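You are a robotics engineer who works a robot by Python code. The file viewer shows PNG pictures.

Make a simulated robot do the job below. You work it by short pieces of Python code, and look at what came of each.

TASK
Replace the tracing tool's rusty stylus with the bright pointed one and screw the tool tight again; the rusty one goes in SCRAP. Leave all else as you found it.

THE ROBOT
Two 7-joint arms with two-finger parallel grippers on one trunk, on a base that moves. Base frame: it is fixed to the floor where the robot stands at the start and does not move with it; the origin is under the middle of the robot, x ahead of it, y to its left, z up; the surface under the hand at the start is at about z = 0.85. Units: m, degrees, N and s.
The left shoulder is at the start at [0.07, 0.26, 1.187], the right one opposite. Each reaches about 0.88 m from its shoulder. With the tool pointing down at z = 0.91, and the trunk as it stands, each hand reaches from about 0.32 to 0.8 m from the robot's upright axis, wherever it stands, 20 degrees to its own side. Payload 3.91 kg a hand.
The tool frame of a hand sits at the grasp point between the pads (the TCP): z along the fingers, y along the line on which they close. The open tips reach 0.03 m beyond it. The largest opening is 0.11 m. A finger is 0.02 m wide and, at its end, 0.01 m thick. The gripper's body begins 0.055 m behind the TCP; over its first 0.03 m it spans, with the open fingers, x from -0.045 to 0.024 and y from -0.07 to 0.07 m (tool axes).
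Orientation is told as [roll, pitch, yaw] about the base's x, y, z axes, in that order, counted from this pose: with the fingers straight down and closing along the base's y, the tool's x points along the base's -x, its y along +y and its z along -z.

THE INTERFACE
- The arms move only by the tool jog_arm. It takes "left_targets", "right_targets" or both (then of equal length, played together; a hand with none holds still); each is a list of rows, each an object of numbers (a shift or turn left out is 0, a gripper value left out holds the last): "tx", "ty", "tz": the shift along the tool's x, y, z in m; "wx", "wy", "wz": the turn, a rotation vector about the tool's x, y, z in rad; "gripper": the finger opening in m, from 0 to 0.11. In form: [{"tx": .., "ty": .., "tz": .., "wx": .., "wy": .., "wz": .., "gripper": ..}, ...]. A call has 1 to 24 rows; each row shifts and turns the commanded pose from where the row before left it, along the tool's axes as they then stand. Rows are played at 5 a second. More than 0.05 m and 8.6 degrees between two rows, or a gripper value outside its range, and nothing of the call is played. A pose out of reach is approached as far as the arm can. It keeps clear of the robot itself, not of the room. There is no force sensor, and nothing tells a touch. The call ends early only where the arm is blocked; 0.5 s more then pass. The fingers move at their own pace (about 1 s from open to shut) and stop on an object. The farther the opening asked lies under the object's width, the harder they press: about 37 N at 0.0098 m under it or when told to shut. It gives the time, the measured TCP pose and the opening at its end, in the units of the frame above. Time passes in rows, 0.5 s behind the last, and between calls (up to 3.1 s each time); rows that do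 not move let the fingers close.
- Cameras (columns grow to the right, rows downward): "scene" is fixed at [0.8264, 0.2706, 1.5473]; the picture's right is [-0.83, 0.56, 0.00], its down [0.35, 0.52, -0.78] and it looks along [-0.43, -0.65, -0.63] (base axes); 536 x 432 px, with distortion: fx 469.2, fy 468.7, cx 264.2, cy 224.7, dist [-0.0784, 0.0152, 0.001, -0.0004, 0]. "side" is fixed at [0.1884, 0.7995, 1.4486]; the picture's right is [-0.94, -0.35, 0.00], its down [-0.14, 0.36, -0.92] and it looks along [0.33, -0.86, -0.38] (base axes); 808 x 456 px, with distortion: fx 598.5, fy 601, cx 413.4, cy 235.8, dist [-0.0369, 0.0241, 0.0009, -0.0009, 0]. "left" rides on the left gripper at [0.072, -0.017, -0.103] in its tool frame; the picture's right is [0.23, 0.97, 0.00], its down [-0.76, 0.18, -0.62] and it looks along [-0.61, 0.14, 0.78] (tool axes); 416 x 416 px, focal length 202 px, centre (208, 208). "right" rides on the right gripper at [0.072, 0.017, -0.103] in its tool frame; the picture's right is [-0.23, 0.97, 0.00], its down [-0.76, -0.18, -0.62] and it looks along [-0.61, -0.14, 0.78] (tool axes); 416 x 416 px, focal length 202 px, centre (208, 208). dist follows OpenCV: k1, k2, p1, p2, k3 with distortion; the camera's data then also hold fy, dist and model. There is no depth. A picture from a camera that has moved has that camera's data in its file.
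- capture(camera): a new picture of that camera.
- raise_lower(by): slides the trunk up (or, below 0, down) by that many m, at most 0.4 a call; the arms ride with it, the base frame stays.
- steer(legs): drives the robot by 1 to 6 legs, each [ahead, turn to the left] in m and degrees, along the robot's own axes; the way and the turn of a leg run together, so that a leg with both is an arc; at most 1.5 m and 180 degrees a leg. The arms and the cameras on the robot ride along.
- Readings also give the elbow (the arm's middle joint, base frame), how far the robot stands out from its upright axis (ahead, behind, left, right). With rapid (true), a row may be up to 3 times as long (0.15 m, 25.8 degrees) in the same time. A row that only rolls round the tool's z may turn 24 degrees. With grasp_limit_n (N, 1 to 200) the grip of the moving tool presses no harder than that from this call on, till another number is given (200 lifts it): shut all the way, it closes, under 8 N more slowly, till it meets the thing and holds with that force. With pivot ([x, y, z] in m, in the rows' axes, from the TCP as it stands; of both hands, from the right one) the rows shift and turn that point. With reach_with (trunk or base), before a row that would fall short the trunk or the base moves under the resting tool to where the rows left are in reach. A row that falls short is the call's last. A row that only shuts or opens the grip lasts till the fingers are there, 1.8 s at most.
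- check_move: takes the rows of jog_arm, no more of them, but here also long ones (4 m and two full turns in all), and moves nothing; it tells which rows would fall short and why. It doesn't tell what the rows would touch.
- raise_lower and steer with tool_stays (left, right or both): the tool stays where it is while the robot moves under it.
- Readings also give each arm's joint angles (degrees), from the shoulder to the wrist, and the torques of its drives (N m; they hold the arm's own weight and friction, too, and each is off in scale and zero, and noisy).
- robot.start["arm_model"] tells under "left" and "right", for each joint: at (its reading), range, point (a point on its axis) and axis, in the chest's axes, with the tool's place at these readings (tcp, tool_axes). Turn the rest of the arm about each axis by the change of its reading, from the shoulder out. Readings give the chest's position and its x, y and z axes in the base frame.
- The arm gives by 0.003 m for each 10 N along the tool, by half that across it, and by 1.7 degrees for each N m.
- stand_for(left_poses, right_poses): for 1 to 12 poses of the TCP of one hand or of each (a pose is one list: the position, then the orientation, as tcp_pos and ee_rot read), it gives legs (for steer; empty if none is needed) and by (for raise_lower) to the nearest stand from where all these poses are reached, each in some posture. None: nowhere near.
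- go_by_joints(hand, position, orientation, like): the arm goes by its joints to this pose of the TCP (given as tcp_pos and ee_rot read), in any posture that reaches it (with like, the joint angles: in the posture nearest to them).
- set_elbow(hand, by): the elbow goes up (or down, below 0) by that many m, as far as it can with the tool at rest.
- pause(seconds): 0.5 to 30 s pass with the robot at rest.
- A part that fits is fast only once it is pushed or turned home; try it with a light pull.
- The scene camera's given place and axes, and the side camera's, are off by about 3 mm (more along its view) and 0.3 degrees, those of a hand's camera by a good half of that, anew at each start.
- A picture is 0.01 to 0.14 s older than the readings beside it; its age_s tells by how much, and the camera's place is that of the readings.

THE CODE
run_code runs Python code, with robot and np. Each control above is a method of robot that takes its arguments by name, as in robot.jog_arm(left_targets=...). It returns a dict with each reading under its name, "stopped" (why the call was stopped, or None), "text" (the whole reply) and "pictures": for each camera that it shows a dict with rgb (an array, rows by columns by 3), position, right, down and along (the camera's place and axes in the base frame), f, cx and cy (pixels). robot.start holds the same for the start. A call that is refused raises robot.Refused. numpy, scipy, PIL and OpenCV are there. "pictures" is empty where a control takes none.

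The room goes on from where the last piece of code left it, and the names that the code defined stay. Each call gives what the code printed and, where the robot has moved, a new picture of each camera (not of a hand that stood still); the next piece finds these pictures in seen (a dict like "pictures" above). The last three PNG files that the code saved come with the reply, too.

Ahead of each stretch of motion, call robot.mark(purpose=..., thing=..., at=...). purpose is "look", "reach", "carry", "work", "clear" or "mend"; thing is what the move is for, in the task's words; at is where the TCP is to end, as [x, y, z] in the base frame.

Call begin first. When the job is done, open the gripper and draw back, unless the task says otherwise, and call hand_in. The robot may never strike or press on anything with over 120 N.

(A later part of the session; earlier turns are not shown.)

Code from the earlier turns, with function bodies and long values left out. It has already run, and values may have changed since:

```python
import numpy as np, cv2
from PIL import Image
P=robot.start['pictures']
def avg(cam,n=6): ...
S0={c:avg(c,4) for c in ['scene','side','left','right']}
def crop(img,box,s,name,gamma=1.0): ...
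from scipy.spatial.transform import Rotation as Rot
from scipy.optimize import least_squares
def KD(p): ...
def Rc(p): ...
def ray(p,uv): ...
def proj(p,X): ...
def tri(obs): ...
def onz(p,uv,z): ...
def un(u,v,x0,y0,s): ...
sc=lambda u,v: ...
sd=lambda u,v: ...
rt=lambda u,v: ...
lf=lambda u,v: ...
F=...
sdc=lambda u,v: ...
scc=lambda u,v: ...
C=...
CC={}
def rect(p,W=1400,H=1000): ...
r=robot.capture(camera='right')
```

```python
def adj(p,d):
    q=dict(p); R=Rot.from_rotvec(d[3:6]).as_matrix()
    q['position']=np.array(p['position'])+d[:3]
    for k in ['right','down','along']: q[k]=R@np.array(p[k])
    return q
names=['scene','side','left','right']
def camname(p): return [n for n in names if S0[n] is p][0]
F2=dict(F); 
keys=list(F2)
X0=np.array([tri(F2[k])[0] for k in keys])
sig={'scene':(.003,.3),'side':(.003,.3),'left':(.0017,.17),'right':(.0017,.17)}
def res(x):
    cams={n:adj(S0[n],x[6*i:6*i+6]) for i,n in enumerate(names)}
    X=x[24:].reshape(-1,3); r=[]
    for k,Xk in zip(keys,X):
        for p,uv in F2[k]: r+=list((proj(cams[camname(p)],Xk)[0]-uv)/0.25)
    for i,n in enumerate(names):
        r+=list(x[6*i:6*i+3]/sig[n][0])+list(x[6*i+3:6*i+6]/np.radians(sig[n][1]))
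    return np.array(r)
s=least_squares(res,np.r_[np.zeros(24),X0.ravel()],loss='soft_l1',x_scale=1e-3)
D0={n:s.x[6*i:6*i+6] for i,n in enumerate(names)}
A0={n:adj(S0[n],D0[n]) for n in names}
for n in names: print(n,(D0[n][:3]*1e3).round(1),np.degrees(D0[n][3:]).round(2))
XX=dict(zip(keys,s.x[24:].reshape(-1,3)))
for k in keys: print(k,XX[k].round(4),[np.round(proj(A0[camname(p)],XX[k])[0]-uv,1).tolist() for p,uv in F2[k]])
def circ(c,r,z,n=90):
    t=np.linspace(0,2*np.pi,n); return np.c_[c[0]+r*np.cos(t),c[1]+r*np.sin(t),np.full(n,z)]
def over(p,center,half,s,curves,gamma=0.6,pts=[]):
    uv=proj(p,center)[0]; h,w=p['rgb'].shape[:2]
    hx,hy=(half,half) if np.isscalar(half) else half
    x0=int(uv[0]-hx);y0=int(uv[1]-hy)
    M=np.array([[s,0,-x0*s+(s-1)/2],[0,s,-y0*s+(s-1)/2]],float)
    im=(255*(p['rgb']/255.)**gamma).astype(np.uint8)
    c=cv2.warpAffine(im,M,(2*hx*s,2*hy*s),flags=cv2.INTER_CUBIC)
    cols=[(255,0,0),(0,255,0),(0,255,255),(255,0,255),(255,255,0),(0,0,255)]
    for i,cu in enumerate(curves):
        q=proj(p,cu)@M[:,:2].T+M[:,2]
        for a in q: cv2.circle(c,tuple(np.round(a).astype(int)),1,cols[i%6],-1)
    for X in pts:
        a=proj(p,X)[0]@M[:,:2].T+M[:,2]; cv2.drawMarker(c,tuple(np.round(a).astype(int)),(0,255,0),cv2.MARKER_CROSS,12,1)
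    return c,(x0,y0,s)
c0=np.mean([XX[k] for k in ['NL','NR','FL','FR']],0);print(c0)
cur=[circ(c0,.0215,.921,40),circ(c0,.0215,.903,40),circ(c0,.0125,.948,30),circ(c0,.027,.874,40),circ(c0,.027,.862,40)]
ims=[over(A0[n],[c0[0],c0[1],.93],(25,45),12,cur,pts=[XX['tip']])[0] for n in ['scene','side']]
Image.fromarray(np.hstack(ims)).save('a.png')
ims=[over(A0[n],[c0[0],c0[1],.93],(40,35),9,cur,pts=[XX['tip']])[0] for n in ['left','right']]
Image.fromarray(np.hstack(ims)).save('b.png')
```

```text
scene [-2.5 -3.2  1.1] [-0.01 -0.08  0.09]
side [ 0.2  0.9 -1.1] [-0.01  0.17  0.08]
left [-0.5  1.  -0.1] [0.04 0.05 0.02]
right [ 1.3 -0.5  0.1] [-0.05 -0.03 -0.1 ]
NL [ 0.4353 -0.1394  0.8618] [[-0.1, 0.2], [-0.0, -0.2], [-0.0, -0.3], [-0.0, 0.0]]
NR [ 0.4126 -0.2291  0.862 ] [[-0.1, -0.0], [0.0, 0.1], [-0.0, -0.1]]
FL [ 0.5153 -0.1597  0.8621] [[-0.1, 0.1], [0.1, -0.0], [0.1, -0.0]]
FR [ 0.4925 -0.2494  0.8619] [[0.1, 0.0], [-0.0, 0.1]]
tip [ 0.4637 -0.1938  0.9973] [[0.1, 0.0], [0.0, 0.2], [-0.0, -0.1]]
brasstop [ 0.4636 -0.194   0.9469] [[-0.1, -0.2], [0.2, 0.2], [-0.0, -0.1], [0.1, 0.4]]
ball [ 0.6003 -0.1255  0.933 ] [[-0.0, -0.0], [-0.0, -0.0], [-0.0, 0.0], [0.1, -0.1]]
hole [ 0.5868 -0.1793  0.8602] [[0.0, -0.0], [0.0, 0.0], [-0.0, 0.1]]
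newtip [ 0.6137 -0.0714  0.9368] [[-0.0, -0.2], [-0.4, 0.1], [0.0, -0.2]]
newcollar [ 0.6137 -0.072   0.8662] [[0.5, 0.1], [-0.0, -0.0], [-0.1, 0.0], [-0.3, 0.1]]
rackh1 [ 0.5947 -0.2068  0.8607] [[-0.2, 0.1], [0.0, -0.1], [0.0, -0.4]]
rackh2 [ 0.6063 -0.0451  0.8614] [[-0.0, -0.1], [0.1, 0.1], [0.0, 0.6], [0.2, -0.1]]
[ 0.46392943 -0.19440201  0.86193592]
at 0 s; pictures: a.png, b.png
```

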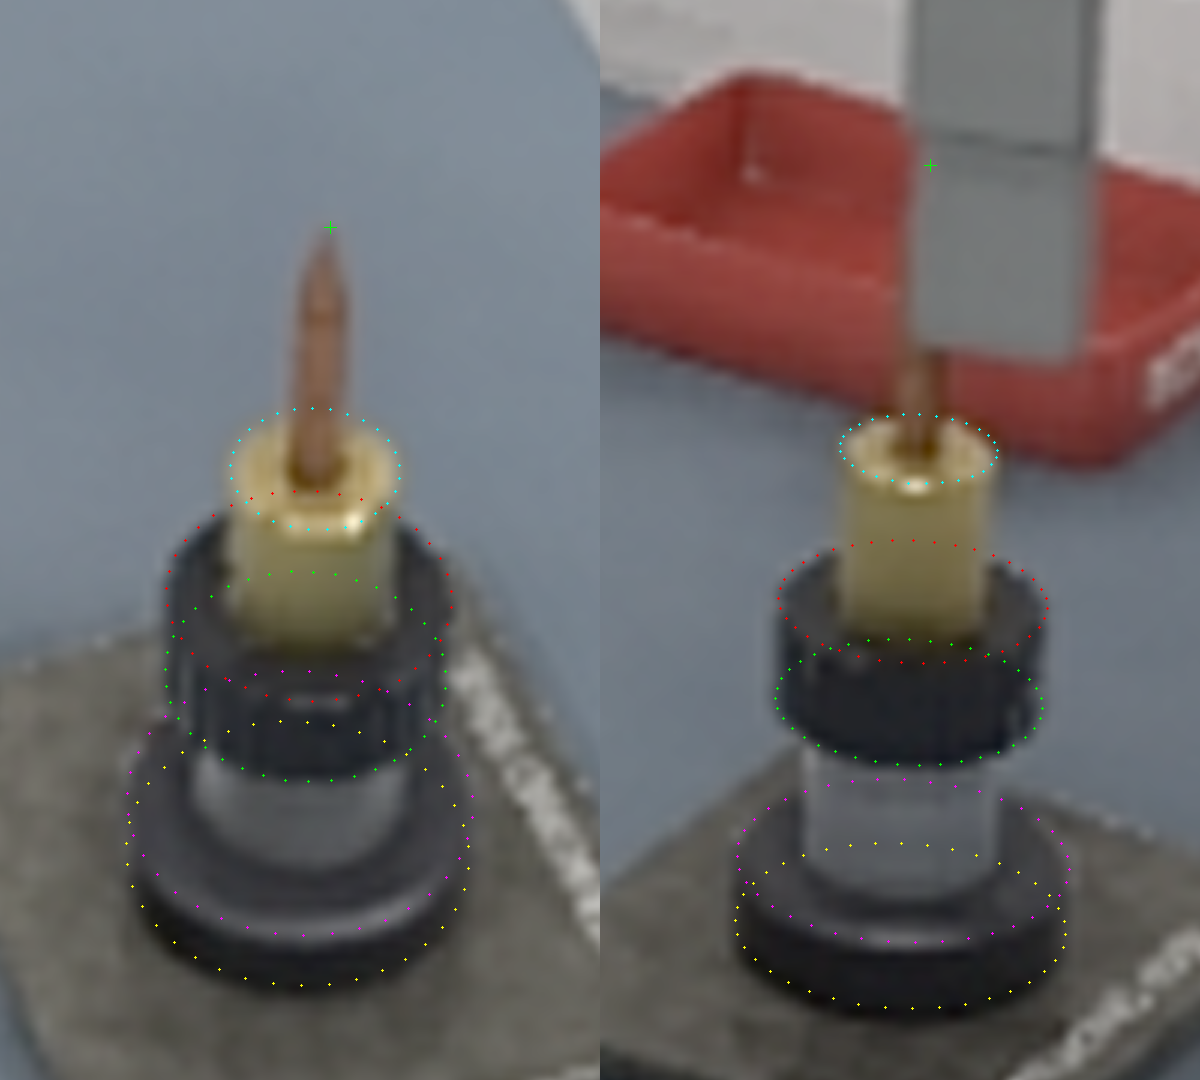

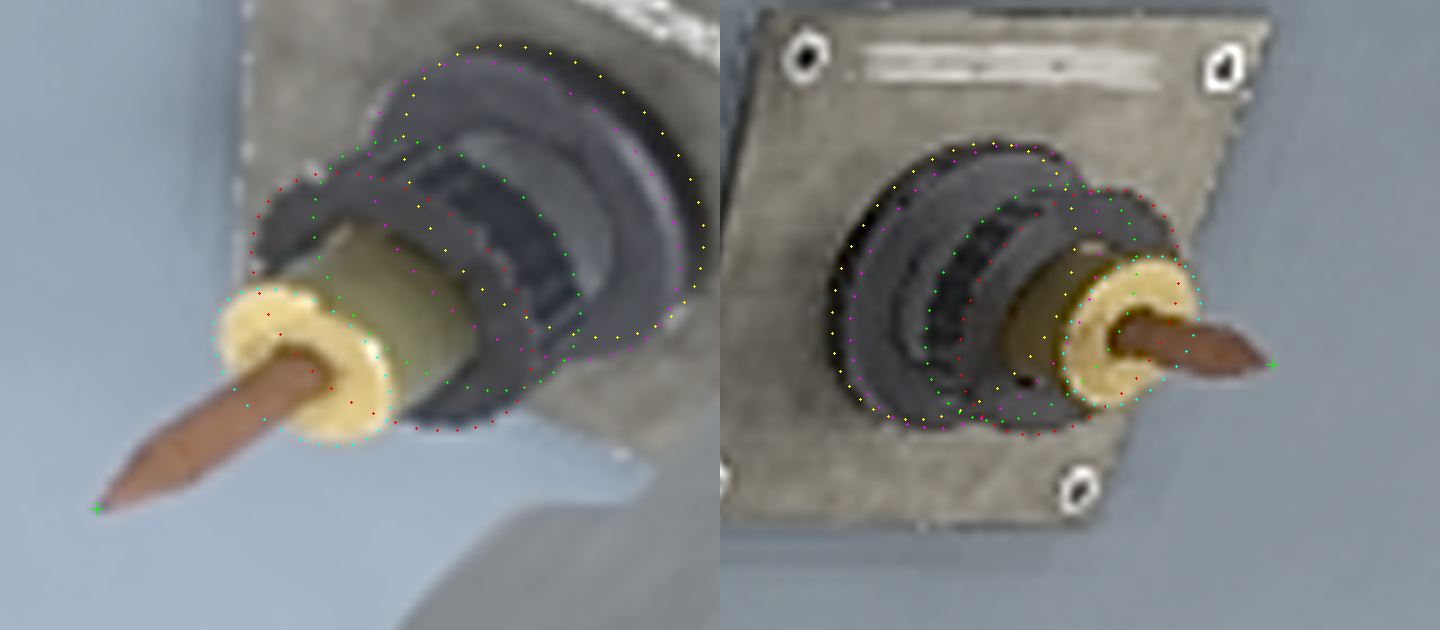

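```python
R0=np.diag([-1.,1,-1])
def Rrpy(r,p,y): return Rot.from_euler('xyz',[r,p,y],degrees=True).as_matrix()@R0
def Ryaw(y): return Rrpy(0,0,y)
AM=robot.start['arm_model']
def fk(hand,q,chest=np.array([0.0,0.0,1.187])):
    m=AM[hand]; T=np.eye(4); pts=[]
    for i in range(7):
        a=np.array(m['axis'][i]);a=a/np.linalg.norm(a);p=np.array(m['point'][i])
        pts.append((T@np.r_[p,1])[:3]+chest)
        Ri=Rot.from_rotvec(a*np.radians(q[i]-m['at'][i])).as_matrix()
        Ti=np.eye(4);Ti[:3,:3]=Ri;Ti[:3,3]=p-Ri@p;T=T@Ti
    return (T@np.r_[m['tcp'],1])[:3]+chest, T[:3,:3]@np.array(m['tool_axes']).T, np.array(pts)
def ik(hand,p,R,q0):
    rg=np.array(AM[hand]['range'])
    q=np.array(q0,float)
    for it in range(200):
        pc,Rc_,_=fk(hand,q); e=np.r_[p-pc,0.3*Rot.from_matrix(R@Rc_.T).as_rotvec()]
        if np.linalg.norm(e)<1e-5:break
        J=np.zeros((6,7))
        for i in range(7):
            d=np.zeros(7);d[i]=1e-2;p2,R2,_=fk(hand,q+d);J[:,i]=np.r_[p2-pc,0.3*Rot.from_matrix(R2@Rc_.T).as_rotvec()]/1e-2
        dq=np.linalg.pinv(J)@e; dq*=min(1,3/np.abs(dq).max()); q=q+dq; q[:6]=np.clip(q[:6],rg[:6,0],rg[:6,1])
    return q,np.linalg.norm(e)
for h in ['left','right']:
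    q=AM[h]['at']
    for p in [(0.464,-0.194,1.05),(0.464,-0.194,0.944),(0.614,-0.072,0.93),(0.53,-0.44,0.93)]:
        qq,e=ik(h,np.array(p),R0,q); print(h,p,qq.round(0),round(e,4),fk(h,qq)[2][3].round(2))
CMD={'left':[np.array([0.3868,-0.0058,1.1184]),R0.copy()],'right':[np.array([0.4432,-0.4182,1.2675]),Rrpy(-0.05,-0.08,0)]}
def rows_from(hand,poses,start=None):
    p,R=start if start else CMD[hand]; rows=[]
    for pn,Rn,g in poses:
        t=R.T@(np.array(pn)-p); w=Rot.from_matrix(R.T@Rn).as_rotvec()
        row=dict(tx=float(t[0]),ty=float(t[1]),tz=float(t[2]),wx=float(w[0]),wy=float(w[1]),wz=float(w[2]))
        if g is not None: row['gripper']=float(g)
        rows.append(row); p,R=np.array(pn,float),Rn
    return rows
T=np.array([0.4639,-0.1943])
ps=[(np.r_[T,1.05],Ryaw(-20),None),(np.r_[T,0.944],Ryaw(-20),None)]+[(np.r_[T,0.944],Ryaw(-20+30*i),None) for i in range(1,12)]+[(np.r_[T,1.05],Ryaw(310),None)]
print(robot.check_move(left_targets=rows_from('left',ps))['text'])
```

```text
left (0.464, -0.194, 1.05) [ 122.  -23. -115.   58.  -66.   45. -176.] 0.0975 [0.36 0.09 1.35]
left (0.464, -0.194, 0.944) [ 103.  -23. -109.   55.  -74.   24. -181.] 0.1031 [0.4  0.09 1.26]
left (0.614, -0.072, 0.93) [ 104.  -23. -144.   44.  -49.   50. -187.] 0.034 [0.41 0.1  1.25]
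left (0.53, -0.44, 0.93) [  96.  -22. -147.   11.   -0.   74. -124.] 0.4365 [0.41 0.1  1.2 ]
right (0.464, -0.194, 1.05) [ 144.  -23.  147.  120.   46.   26. -163.] 0.0773 [ 0.3  -0.13  1.46]
right (0.464, -0.194, 0.944) [ 129.  -23.  147.  120.   42.   11. -164.] 0.0915 [ 0.36 -0.13  1.39]
right (0.614, -0.072, 0.93) [ 114.  -23.  147.   74.   49.   31. -132.] 0.1139 [ 0.4  -0.13  1.31]
right (0.53, -0.44, 0.93) [ 107.   -7.  118.   94.   63.   16. -176.] 0.0 [ 0.44 -0.24  1.29]
left hand would fall short: row 1, 2, 3, 4, 5, 6, 7, 8, 9, 10, 11, 12, 13, 14 (row 1: the arm would meet the robot's body; short by 0.09 m and 8.0 degrees; no clear posture reaches the last pose from here; it does with the tool turned by [-11.0, -10.0, 0.0] degrees about the base axes; with reach_with the robot looks for a place from which the rows are in reach)
at 0 s; pictures: scene, side
```

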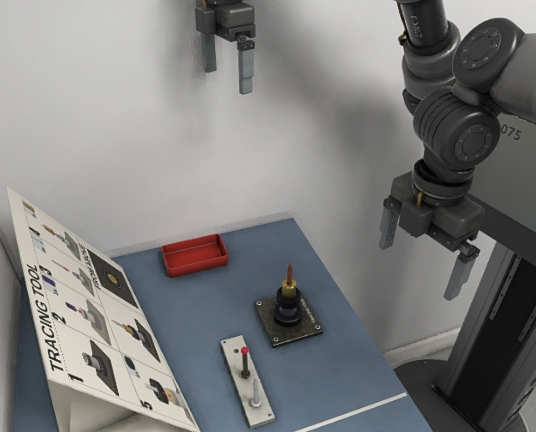

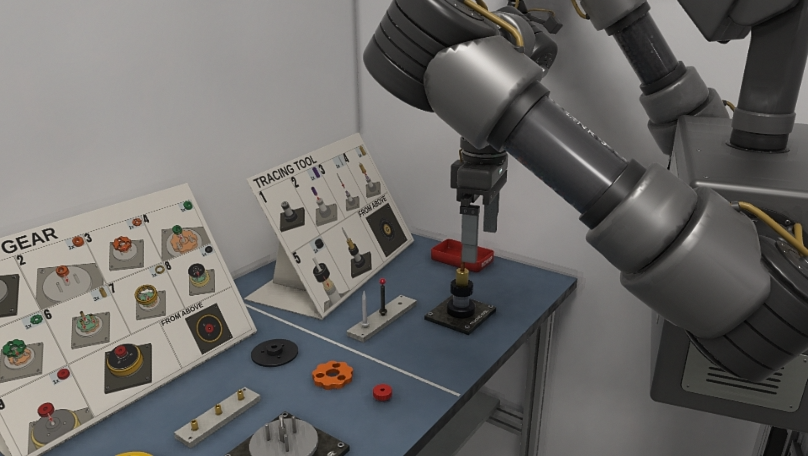

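```python
def ik(hand,p,R,q0,w=1e-5):
    rg=np.array(AM[hand]['range'],float); lo=rg[:,0].copy();hi=rg[:,1].copy();lo[6]=-720;hi[6]=720
    q0=np.clip(np.array(q0,float),lo+1e-3,hi-1e-3)
    def f(q):
        pc,Rc_,_=fk(hand,q); return np.r_[p-pc,0.3*Rot.from_matrix(R@Rc_.T).as_rotvec(),w*(q-q0)]
    s=least_squares(f,q0,bounds=(lo,hi)); return s.x,np.linalg.norm(s.fun[:6])
h='right';q=AM[h]['at']
for p in [(0.464,-0.194,1.05),(0.464,-0.194,0.944),(0.614,-0.072,0.93),(0.614,-0.072,1.03),(0.53,-0.44,0.93)]:
    qq,e=ik(h,np.array(p),R0,q); print(h,p,qq.round(0),round(e,4),fk(h,qq)[2][3].round(2))
    print('  ',robot.check_move(right_targets=rows_from('right',[(p,R0,None)]))['text'])
r=robot.stand_for(right_poses=[[0.464,-0.194,1.06,0,0,0],[0.464,-0.194,0.944,0,0,0],[0.614,-0.072,0.93,0,0,0],[0.614,-0.072,1.03,0,0,0],[0.53,-0.44,0.93,0,0,0]])
print(r['text'])
```

```text
right (0.464, -0.194, 1.05) [ 140.  -23.  147.  116.   51.   29. -167.] 0.0523 [ 0.32 -0.13  1.44]
   right hand would fall short: row 1 (row 1: the arm would meet the robot's body; short by 0.265 m and 0.0 degrees; the last pose is in reach with the trunk moved by -0.1 m; with reach_with the robot looks for a place from which the rows are in reach)
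right (0.464, -0.194, 0.944) [ 125.  -23.  147.  116.   48.   14. -171.] 0.0552 [ 0.37 -0.13  1.37]
   right hand would fall short: row 1 (row 1: the arm would meet the robot's body; short by 0.348 m and 0.0 degrees; the last pose is in reach with the trunk moved by 0.1 m; with reach_with the robot looks for a place from which the rows are in reach)
right (0.614, -0.072, 0.93) [ 104.  -23.  147.   46.   64.   45. -114.] 0.0414 [ 0.42 -0.13  1.25]
   right hand would fall short: row 1 (row 1: the arm would meet the robot's body; short by 0.438 m and 0.0 degrees; another posture of the arm reaches the last pose; with reach_with the robot looks for a place from which the rows are in reach)
right (0.614, -0.072, 1.03) [111. -23. 140.  39.  84.  45. -98.] 0.0303 [ 0.41 -0.13  1.29]
   right hand would fall short: row 1 (row 1: the arm would meet the robot's body; short by 0.363 m and 0.0 degrees; another posture of the arm reaches the last pose; with reach_with the robot looks for a place from which the rows are in reach)
right (0.53, -0.44, 0.93) [ 108.   -7.  118.   94.   63.   16. -176.] 0.0 [ 0.44 -0.24  1.29]
   right hand would fall short: row 1 (row 1: joint 5, 7 at its end (1 is at the shoulder); short by 0.287 m and 0.0 degrees; another posture of the arm reaches the last pose; with reach_with the robot looks for a place from which the rows are in reach)
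legs: [[0.0, -90.0], [-0.075, 0.0], [0.0, 90.0]]
by: 0.0
at 0 s; pictures: scene, side
```

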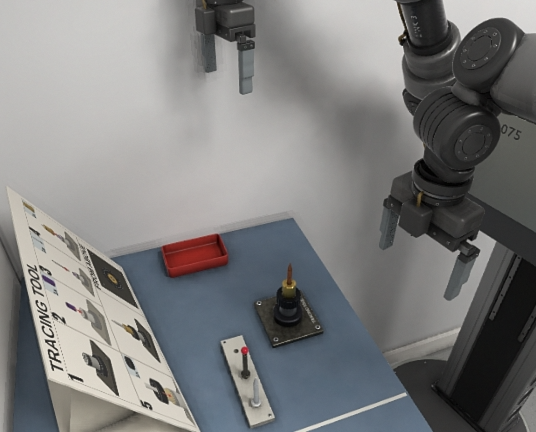

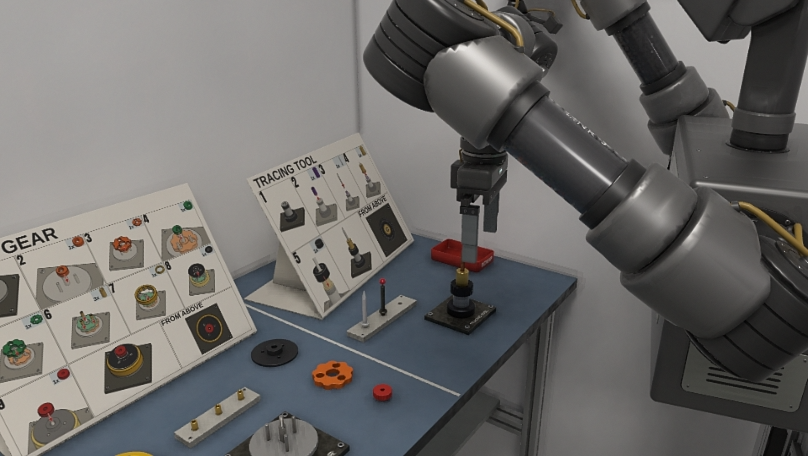

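```python
crop(S0['scene']['rgb'],(80,170,480,432),3,'a.png',0.8)
crop(S0['side']['rgb'],(330,180,730,456),3,'b.png',0.8)
crop(S0['right']['rgb'],(0,0,416,300),3,'c.png',0.8)
print('table corner',tri([(A0['scene'],(292,213)),(A0['side'],(578,279))]))
for uv in [(292,213),(115,256),(410,397),(430,430)]: print('scene',uv,onz(A0['scene'],uv,0.85).round(3))
for uv in [(578,279),(415,235),(460,395),(410,455)]: print('side',uv,onz(A0['side'],uv,0.85).round(3))
for uv in [(172,0),(178,100),(184,230),(166,0),(172,100),(180,230)]: print('right',uv,onz(A0['right'],uv,0.85).round(3))
for uv in [(385,352),(460,327)]: print('floor',uv,onz(A0['scene'],uv,0.06).round(3))
```

```text
table corner (array([ 0.2626847 , -0.45306608,  0.84766353]), [[-0.3, 2.1], [1.4, -1.8]])
scene (292, 213) [ 0.259 -0.457  0.85 ]
scene (115, 256) [ 0.677 -0.549  0.85 ]
scene (410, 397) [0.394 0.055 0.85 ]
scene (430, 430) [0.411 0.114 0.85 ]
side (578, 279) [ 0.264 -0.438  0.85 ]
side (415, 235) [ 0.691 -0.544  0.85 ]
side (460, 395) [0.393 0.046 0.85 ]
side (410, 455) [0.42  0.198 0.85 ]
right (172, 0) [ 0.291 -0.451  0.85 ]
right (178, 100) [ 0.448 -0.492  0.85 ]
right (184, 230) [ 0.855 -0.605  0.85 ]
right (166, 0) [ 0.289 -0.461  0.85 ]
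right (172, 100) [ 0.445 -0.505  0.85 ]
right (180, 230) [ 0.852 -0.619  0.85 ]
floor (385, 352) [-0.156 -0.373  0.06 ]
floor (460, 327) [-0.495 -0.287  0.06 ]
at 0 s; pictures: a.png, b.png, c.png
```

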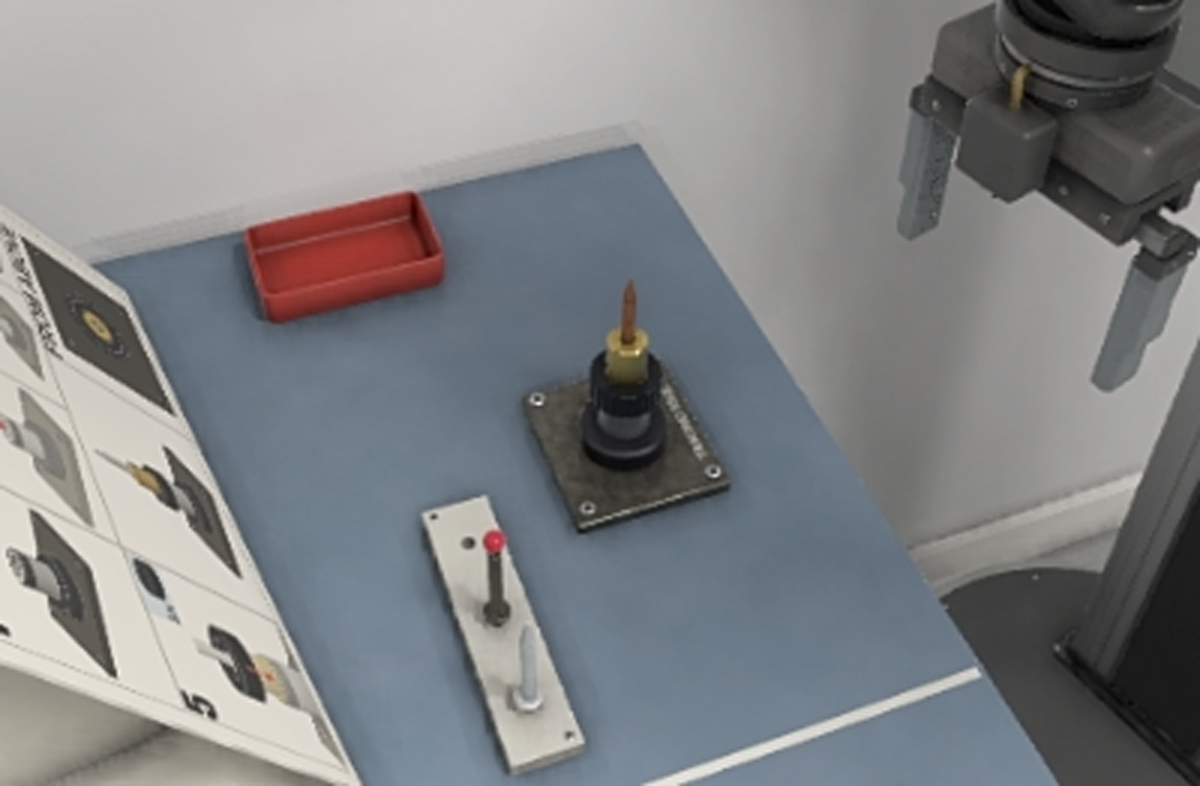

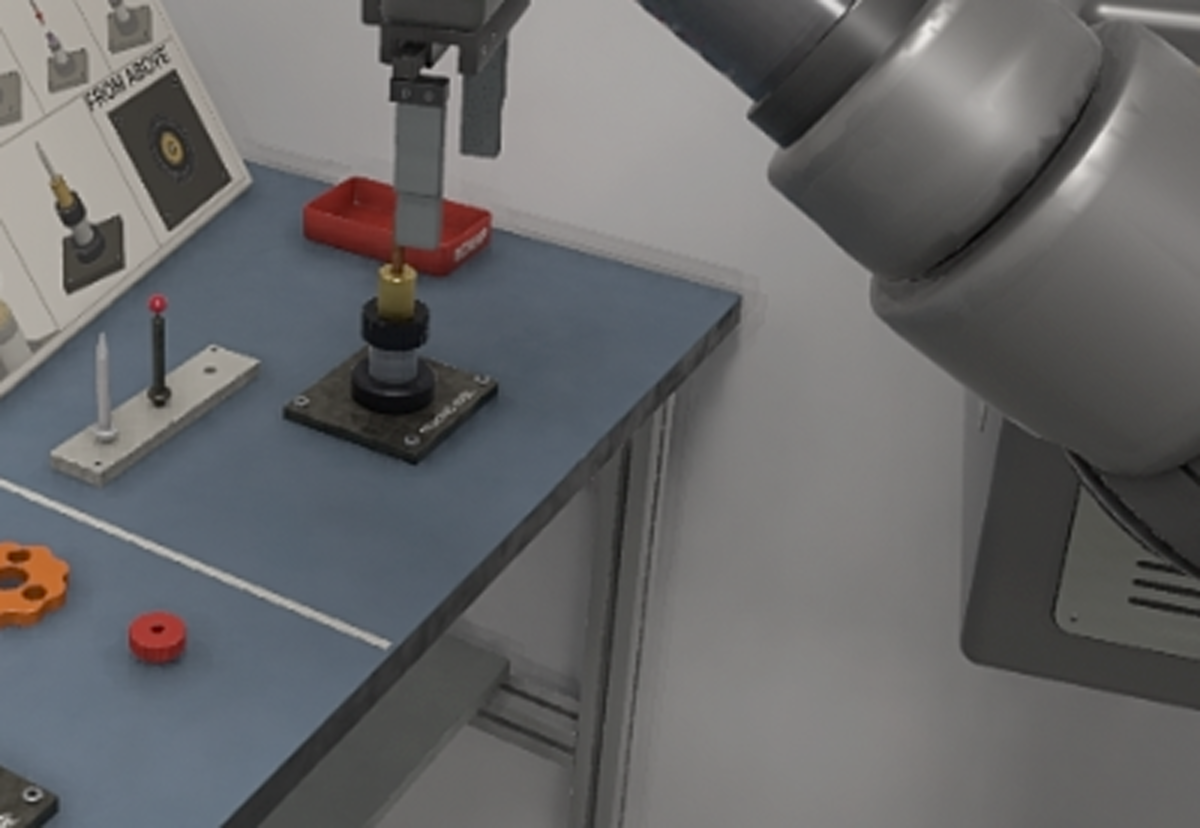

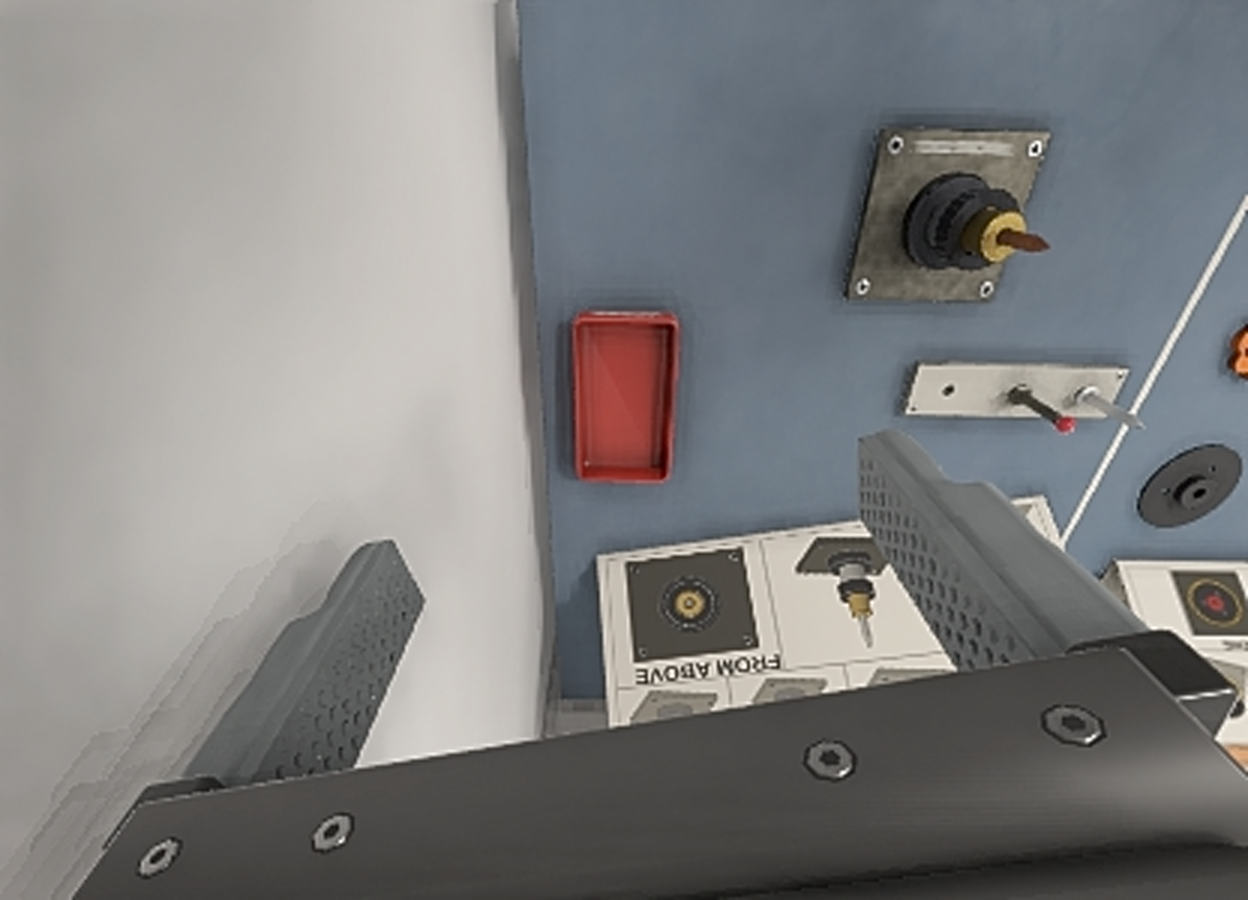

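```python
import time
rng=np.random.default_rng(0)
def fkf(hand,q,chest=np.array([0.0,0.0,1.187])):
    m=AM[hand]; R=np.eye(3);t=np.zeros(3); pts=[];axs=[]
    for i in range(7):
        a=_ax[hand][i];p=_pt[hand][i]
        pts.append(R@p+t+chest);axs.append(R@a)
        th=np.radians(q[i]-m['at'][i]);Kx=_K[hand][i]
        Ri=np.eye(3)+np.sin(th)*Kx+(1-np.cos(th))*Kx@Kx
        t=R@(p-Ri@p)+t;R=R@Ri
    return R@np.array(m['tcp'])+t+chest,R@np.array(m['tool_axes']).T,np.array(pts),np.array(axs)
_ax={h:[np.array(a)/np.linalg.norm(a) for a in AM[h]['axis']] for h in AM}
_pt={h:[np.array(a) for a in AM[h]['point']] for h in AM}
_K={h:[np.array([[0,-a[2],a[1]],[a[2],0,-a[0]],[-a[1],a[0],0]]) for a in _ax[h]] for h in AM}
def ik5(hand,p,q0,chest=np.array([0,0,1.187]),iters=60):
    # position + tool pointing down; joint 7 free
    rg=np.array(AM[hand]['range'],float);q=np.array(q0,float)
    for it in range(iters):
        pc,R,pts,axs=fkf(hand,q,chest); z=R[:,2]
        e=np.r_[p-pc,0.3*(np.array([0,0,-1])-z)]
        if np.linalg.norm(e)<1e-4: break
        J=np.vstack([np.cross(axs[:6],pc-pts[:6]).T,0.3*np.cross(axs[:6],z).T])
        free=np.ones(6,bool)
        for k in range(3):
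            Jf=J*free; dq=np.degrees(Jf.T@np.linalg.solve(Jf@Jf.T+1e-5*np.eye(6),e))
            bad=((q[:6]<=rg[:6,0]+1e-6)&(dq<0))|((q[:6]>=rg[:6,1]-1e-6)&(dq>0))
            if not bad.any():break
            free&=~bad
        dq*=min(1,15/max(1e-9,np.abs(dq).max())); q[:6]=np.clip(q[:6]+dq,rg[:6,0],rg[:6,1])
    return q,np.linalg.norm(e)
def sols(hand,p,n=80,chest=np.array([0,0,1.187])):
    rg=np.array(AM[hand]['range'],float);out=[]
    for i in range(n):
        q,e=ik5(hand,np.array(p),rng.uniform(rg[:,0],rg[:,1]),chest)
        if e<2e-4:
            q[6]=0;out.append(q)
    out.sort(key=lambda q:(np.sign(q[2]),q[1]))
    res=[]
    for q in out:
        if all(np.abs(q-r).max()>10 for r in res):res.append(q)
    return res
t0=time.time()
for p in [(0.464,-0.194,0.944),(0.464,-0.194,1.06),(0.614,-0.072,0.93),(0.53,-0.44,0.93)]:
    print(p)
    for q in sols('right',p): print('   ',q.round(0)[:6],fkf('right',q)[2][3].round(2))
print(time.time()-t0)
```

```text
(0.464, -0.194, 0.944)
    [ 126.   14. -146.  119.  -36.   12.] [ 0.38 -0.33  1.39]
    [ 121.   20. -135.  119.  -48.   11.] [ 0.39 -0.37  1.36]
    [ 115.   25. -124.  118.  -60.   10.] [ 0.4  -0.39  1.32]
    [ 108.   28. -112.  118.  -70.    8.] [ 0.4  -0.41  1.28]
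    [ 99.  30. -99. 117. -83.   5.] [ 0.41 -0.42  1.24]
(0.464, -0.194, 1.06)
    [ 143.   14. -146.  119.  -35.   29.] [ 0.31 -0.33  1.47]
    [ 139.   19. -138.  119.  -45.   28.] [ 0.33 -0.36  1.45]
    [ 129.   26. -119.  118.  -65.   26.] [ 0.35 -0.4   1.4 ]
    [ 121.   29. -107.  117.  -76.   24.] [ 0.37 -0.41  1.36]
(0.614, -0.072, 0.93)
    [ 114.   -7. -147.   74.  -35.   37.] [ 0.42 -0.2   1.31]
    [ 105.   -1. -125.   67.  -63.   27.] [ 0.44 -0.23  1.27]
    [ 100.    1. -113.   63.  -74.   20.] [ 0.44 -0.24  1.24]
    [  95.    1. -100.   58.  -84.   10.] [ 0.45 -0.24  1.22]
(0.53, -0.44, 0.93)
    [ 121.   43. -147.   95.  -54.   19.] [ 0.33 -0.51  1.31]
    [ 116.   48. -135.   93.  -64.   15.] [ 0.32 -0.52  1.28]
    [ 104.   52. -112.   91.  -79.    8.] [ 0.32 -0.54  1.24]
    [ 95. -11.  97.  90.  84.   5.] [ 0.45 -0.22  1.22]
    [102.  -9. 109.  92.  73.  11.] [ 0.44 -0.23  1.26]
    [116.  -2. 133.  96.  46.  21.] [ 0.42 -0.27  1.33]
    [122.   5. 147.  98.  28.  25.] [ 0.4  -0.31  1.36]
    [-66. 132.  49.  93. -66.  14.] [ 0.32 -0.53  1.28]
    [-59. 137.  32.  95. -53.  19.] [ 0.33 -0.51  1.31]
    [-55. 142.  21.  96. -42.  22.] [ 0.34 -0.48  1.34]
11.744868278503418
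at 0 s; pictures: none, as the robot has not moved
```

```python
def tolocal(p,th,b=(0,0)):
    c,s_=np.cos(np.radians(th)),np.sin(np.radians(th)); d=np.array(p[:2])-b
    return np.array([c*d[0]+s_*d[1],-s_*d[0]+c*d[1],p[2]])
def ikfix(p,q0,q3,chest):
    q=np.array(q0,float);q[2]=q3;idx=[0,1,3,4,5]
    for it in range(40):
        pc,R,pts,axs=fkf('right',q,chest); z=R[:,2]
        e=np.r_[p-pc,0.3*(np.array([0,0,-1])-z)]
        if np.linalg.norm(e)<1e-4: return q
        J=np.vstack([np.cross(axs[idx],pc-pts[idx]).T,0.3*np.cross(axs[idx],z).T])
        dq=np.degrees(np.linalg.solve(J.T@J+1e-6*np.eye(5),J.T@e)); dq*=min(1,15/max(1e-9,np.abs(dq).max())); q[idx]+=dq
    return None
lo=np.array([-66,-12,-147,2,-84,-115]);hi=np.array([170,147,147,144,84,115])
def best(p,chest):
    b=(-99,None);q0=[120,0,120,100,60,25,0]
    for q3 in [105,115,125,135,142]:
        q=ikfix(p,q0,q3,chest)
        if q is None: continue
        m=min((q[:6]-lo).min(),(hi-q[:6]).min())
        if m>b[0]: b=(m,q)
    return b
KP=[(0.464,-0.194,0.944),(0.464,-0.194,1.08),(0.614,-0.072,0.92),(0.614,-0.072,1.05),(0.53,-0.44,0.92),(0.5,-0.3,0.885)]
for th in [20,25,30,35,40,45]:
    for dz in [-0.08,0,0.1,0.2]:
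        ch=np.array([0,0,1.187+dz])
        print(th,dz,[int(best(tolocal(p,th),ch)[0]) for p in KP])
for p in KP:
    m,q=best(tolocal(p,35),np.array([0,0,1.187]));print(p,q.round(0))
```

```text
20 -0.08 [0, -3, -7, -5, 28, 12]
20 0 [0, -2, -8, -7, 29, 12]
20 0.1 [0, 0, -7, -8, 22, 12]
20 0.2 [0, 0, -4, -7, 22, 12]
25 -0.08 [2, 1, -2, -1, 30, 11]
25 0 [2, 4, -2, -2, 31, 15]
25 0.1 [5, 2, -2, -2, 22, 17]
25 0.2 [5, 5, 0, -2, 22, 14]
30 -0.08 [0, 0, 3, 3, 28, 9]
30 0 [0, 1, 3, 2, 30, 13]
30 0.1 [6, -1, 3, 3, 22, 22]
30 0.2 [9, 3, 4, 3, 21, 20]
35 -0.08 [-3, 0, 5, 5, 12, 7]
35 0 [-2, -1, 6, 5, 30, 11]
35 0.1 [3, -3, 6, 6, 23, 21]
35 0.2 [12, 0, 6, 6, 16, 15]
40 -0.08 [-5, 1, 12, 10, -21, 7]
40 0 [-5, -3, 12, 11, -99, 10]
40 0.1 [1, -5, 12, 12, 32, 20]
40 0.2 [12, -1, 12, 12, 12, 12]
45 -0.08 [-7, 1, 14, 12, -69, 6]
45 0 [-6, -5, 15, 13, -99, 10]
45 0.1 [0, -7, 15, 15, -29, 20]
45 0.2 [12, -2, 13, 15, 12, 12]
(0.464, -0.194, 0.944) [140.  20. 142. 147.  11.  -9.   0.]
(0.464, -0.194, 1.08) [170.   9. 142. 145.  -1.  21.   0.]
(0.614, -0.072, 0.92) [119.  -6. 135. 114.  42.  12.   0.]
(0.614, -0.072, 1.05) [137.  -7. 135. 115.  38.  29.   0.]
(0.53, -0.44, 0.92) [128.  40. 105. 114.  42.  11.   0.]
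(0.5, -0.3, 0.885) [142.  42. 135. 133.   4.  -6.   0.]
at 0 s; pictures: none, as the robot has not moved
```

```python
def arc(s,th):
    t=np.radians(th); return np.array([s*np.sin(t)/t,s*(1-np.cos(t))/t])
for s_,th,dz in [(0,30,.22),(0,33,.22),(0,35,.22),(0,38,.22),(-.05,28,.1),(-.05,32,.1),(-.05,32,.2),(-.05,36,.2),(-.08,28,0),(-.08,32,0),(-.08,32,.1),(-.08,32,.2),(-.08,36,.2)]:
    b=arc(s_,th);ch=np.array([0,0,1.187+dz])
    print(s_,th,dz,b.round(3),'wall',round(0.39+b@[.243,.97],3),[int(best(tolocal(p,th,b),ch)[0]) for p in KP])
def emu(s_,th,dz,seq):
    b=arc(s_,th)
    ps=[(tolocal(p,th,b)-[0,0,dz],Ryaw(y-th),None) for p,y in seq]
    return robot.check_move(right_targets=rows_from('right',ps))['text']
seq=[((.464,-.194,1.08),-100),((.464,-.194,.944),-100),((.464,-.194,1.08),-100),((.5,-.3,1.05),-100),((.5,-.3,.885),-100),((.5,-.3,1.05),-100),((.53,-.44,.95),-100),((.53,-.35,1.05),-100),((.614,-.072,1.05),-100),((.614,-.072,.92),-100),((.614,-.072,1.05),-100),((.464,-.194,1.08),-100),((.464,-.194,.944),-100)]
for a in [(0,30,.2),(0,35,.2),(0,30,.1),(-.05,32,.2),(-.05,32,.1)]:
    print(a,emu(*a,seq))
```

```text
0 30 0.22 [0. 0.] wall 0.39 [8, 4, 4, 3, 19, 19]
0 33 0.22 [0. 0.] wall 0.39 [12, 3, 5, 5, 16, 18]
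0 35 0.22 [0. 0.] wall 0.39 [12, 2, 6, 6, 14, 16]
0 38 0.22 [0. 0.] wall 0.39 [12, 1, 10, 10, 12, 13]
-0.05 28 0.1 [-0.048 -0.012] wall 0.367 [7, 7, 4, 3, 22, 20]
-0.05 32 0.1 [-0.047 -0.014] wall 0.365 [12, 6, 5, 5, 22, 22]
-0.05 32 0.2 [-0.047 -0.014] wall 0.365 [11, 10, 7, 5, 22, 22]
-0.05 36 0.2 [-0.047 -0.015] wall 0.364 [12, 8, 10, 9, 19, 20]
-0.08 28 0 [-0.077 -0.019] wall 0.353 [7, 5, 5, 5, 32, 21]
-0.08 32 0 [-0.076 -0.022] wall 0.35 [12, 10, 7, 7, 32, 22]
-0.08 32 0.1 [-0.076 -0.022] wall 0.35 [12, 12, 7, 6, 22, 22]
-0.08 32 0.2 [-0.076 -0.022] wall 0.35 [11, 12, 9, 7, 22, 22]
-0.08 36 0.2 [-0.075 -0.024] wall 0.348 [12, 13, 12, 11, 21, 22]
(0, 30, 0.2) every row is in reach
(0, 35, 0.2) every row is in reach
(0, 30, 0.1) right hand would fall short: row 1, 2, 3, 12 (row 1: joint 3, 4 at its end (1 is at the shoulder); short by 0.012 m and 6.0 degrees; another posture of the arm reaches the last pose; with reach_with the robot looks for a place from which the rows are in reach)
(-0.05, 32, 0.2) every row is in reach
(-0.05, 32, 0.1) every row is in reach
at 0 s; pictures: scene, side
```

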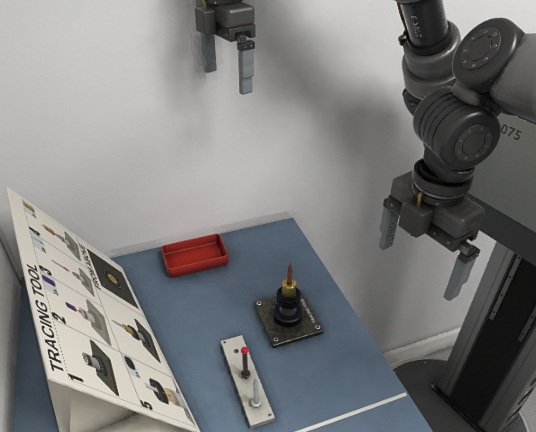

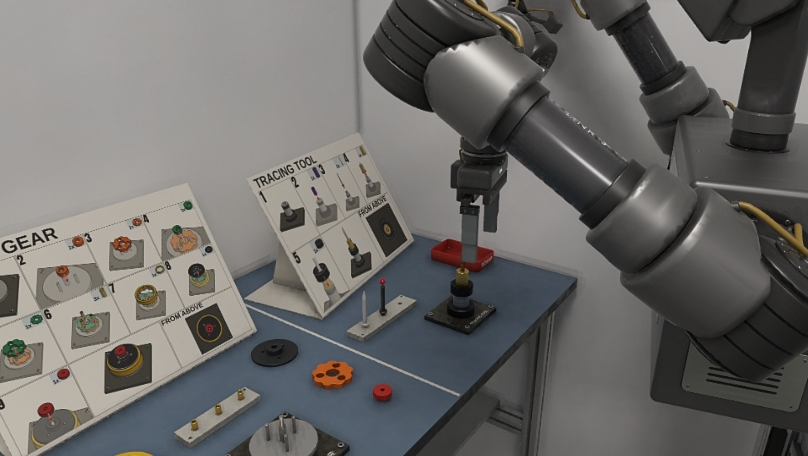

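```python
s_,th=-0.08,33
b=arc(s_,th);ch=np.array([0,0,1.187])
for p in KP:
    m,q=best(tolocal(p,th,b),ch)
    R=fkf('right',q,ch)[1]; y=np.degrees(np.arctan2(-R[1,0],-R[0,0]))+th
    el=fkf('right',q,ch)[2][3]; el=tolocal(el,-th)+np.r_[b,0]
    print(p,q.round(0),'yaw at q7=0:',round(y),'elbow',el.round(2))
print(emu(s_,th,0,seq))
print(emu(s_,th,0,[((.464,-.194,1.15),-100),((.464,-.194,1.05),-270),((.464,-.194,.944),-270),((.464,-.194,.944),-120),((.464,-.194,.944),30),((.464,-.194,1.08),30)]))
p=S0['right']
ptcp=np.array([0.441,-0.4178,1.2673]);Rt=Rrpy(0,0,0)
print(Rc(p)@Rt, Rc(S0['left'])@Rt)
def fing(w,ptcp,Rt):
    cs=[]
    for sg in(1,-1):
        L=[]
        for x in(-.01,.01):
            for y in (0,.01):
                L+= [[x,sg*(w/2+y),z] for z in np.linspace(0.0,.03,10)]
        L+=[[x,sg*(w/2),.03] for x in np.linspace(-.01,.01,10)]+[[.01,sg*(w/2+y),.03] for y in np.linspace(0,.01,6)]
        cs.append(np.array(L)@Rt.T+ptcp)
    return cs
cs=fing(.11,ptcp,Rt)
ims=[over(p,c.mean(0),(40,45),9,cs,gamma=.8)[0] for c in cs[::-1]]
Image.fromarray(np.hstack(ims)).save('a.png')
```

```text
(0.464, -0.194, 0.944) [129.   4. 135. 132.  32.   5.   0.] yaw at q7=0: 182 elbow [ 0.41 -0.07  1.41]
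(0.464, -0.194, 1.08) [153.  -0. 135. 131.  22.  28.   0.] yaw at q7=0: 182 elbow [ 0.3  -0.11  1.51]
(0.614, -0.072, 0.92) [114.  -4. 135.  92.  46.  22.   0.] yaw at q7=0: -144 elbow [ 0.42 -0.01  1.32]
(0.614, -0.072, 1.05) [129.  -4. 135.  93.  46.  37.   0.] yaw at q7=0: -145 elbow [ 0.38 -0.03  1.41]
(0.53, -0.44, 0.92) [124.  35. 115. 102.  41.  18.   0.] yaw at q7=0: 164 elbow [ 0.47 -0.27  1.34]
(0.5, -0.3, 0.885) [106.  12. 115. 118.  58.   1.   0.] yaw at q7=0: 176 elbow [ 0.48 -0.1   1.28]
every row is in reach
right hand would fall short: row 5, 6 (row 5: joint 7 at its end (1 is at the shoulder); short by 0.0 m and 36.0 degrees; another posture of the arm reaches the last pose; with reach_with the robot looks for a place from which the rows are in reach)
[[-2.25799921e-01  9.74173368e-01  8.03465846e-04]
 [-7.61062437e-01 -1.75888787e-01 -6.24377372e-01]
 [-6.08110486e-01 -1.41595849e-01  7.81122431e-01]] [[ 2.28766365e-01  9.73481330e-01 -2.23159879e-04]
 [-7.61137583e-01  1.78723040e-01 -6.23480276e-01]
 [-6.06906524e-01  1.42801172e-01  7.81839047e-01]]
at 0 s; pictures: scene, side, a.png
```

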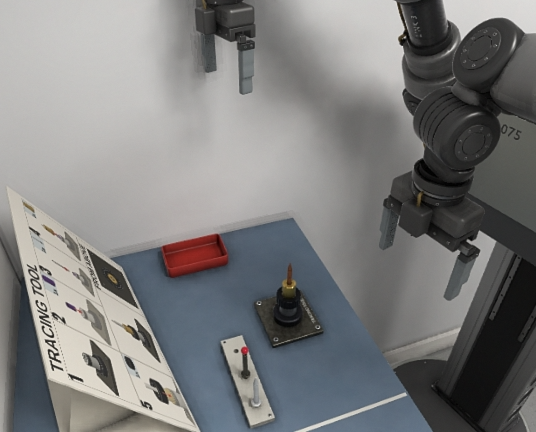

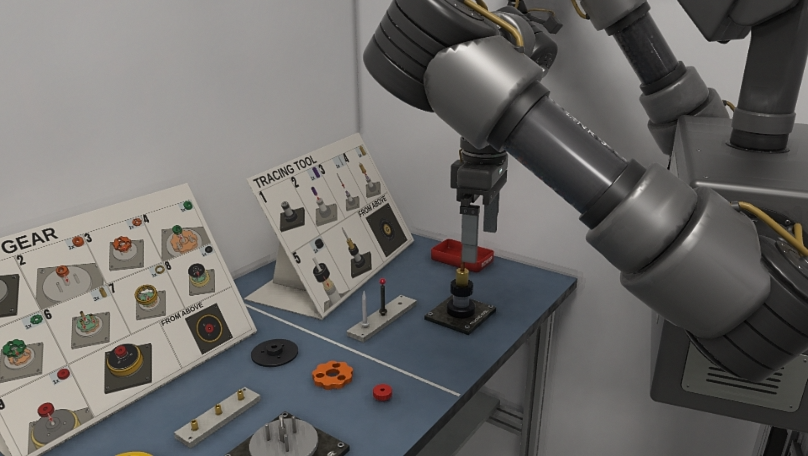

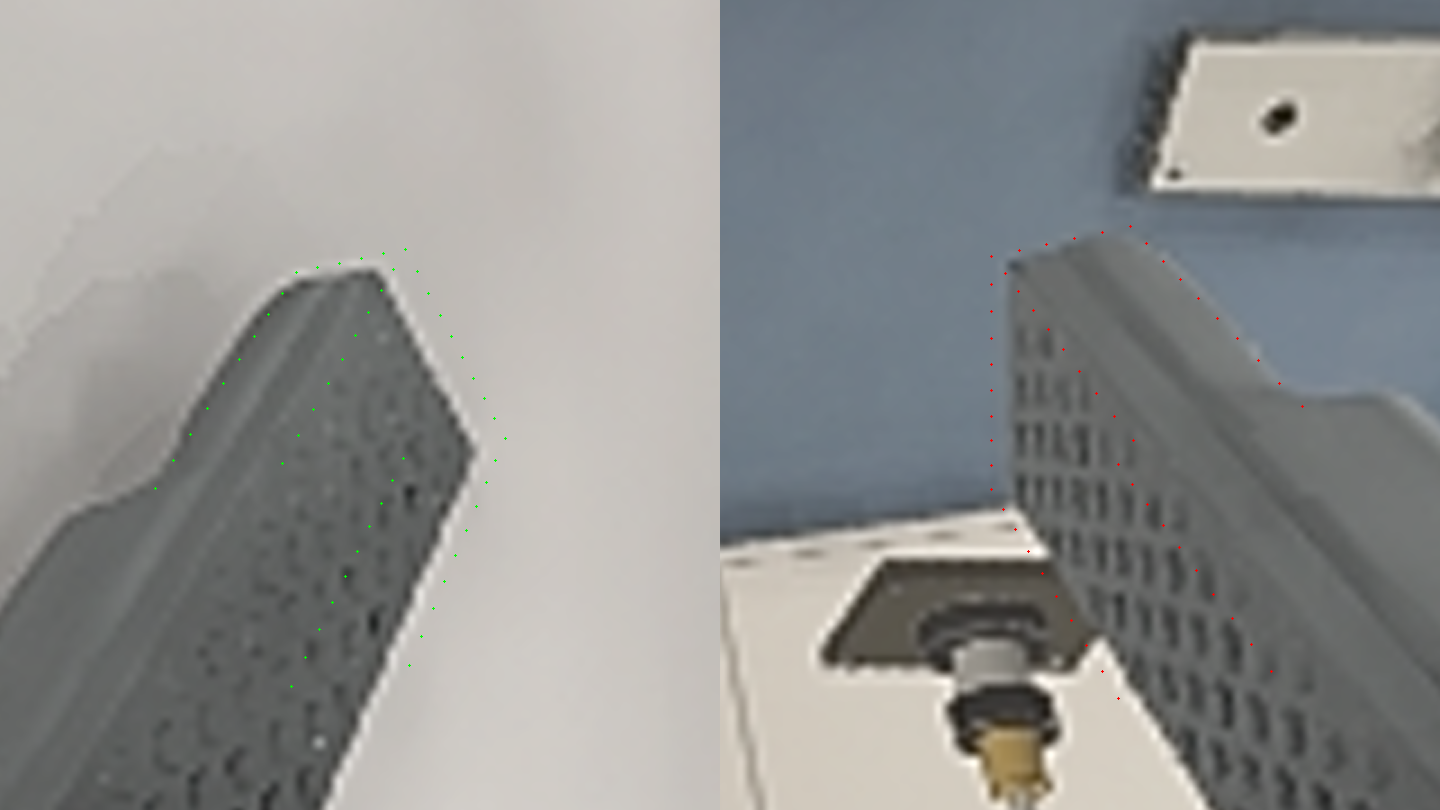

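```python
p=S0['left'];ptl=np.array([0.3862,-0.0059,1.1186])
cs=fing(.11,ptl,Rt)
ims=[over(p,c.mean(0),(40,45),9,cs,gamma=.8)[0] for c in cs[::-1]]
Image.fromarray(np.hstack(ims)).save('a.png')
cs=fing(.11,ptl,Rt)
ims=[over(A0['scene'],ptl,(60,55),7,cs,gamma=.8)[0],over(A0['side'],ptl,(40,55),7,cs,gamma=.8)[0]]
Image.fromarray(np.hstack(ims)).save('b.png')
cs=fing(.11,np.array([0.4435,-0.4182,1.2675]),Rt)
Image.fromarray(over(A0['scene'],cs[0].mean(0)/2+cs[1].mean(0)/2,(45,40),12,cs,gamma=.8)[0]).save('c.png')
```

```text
at 0 s; pictures: a.png, b.png, c.png
```

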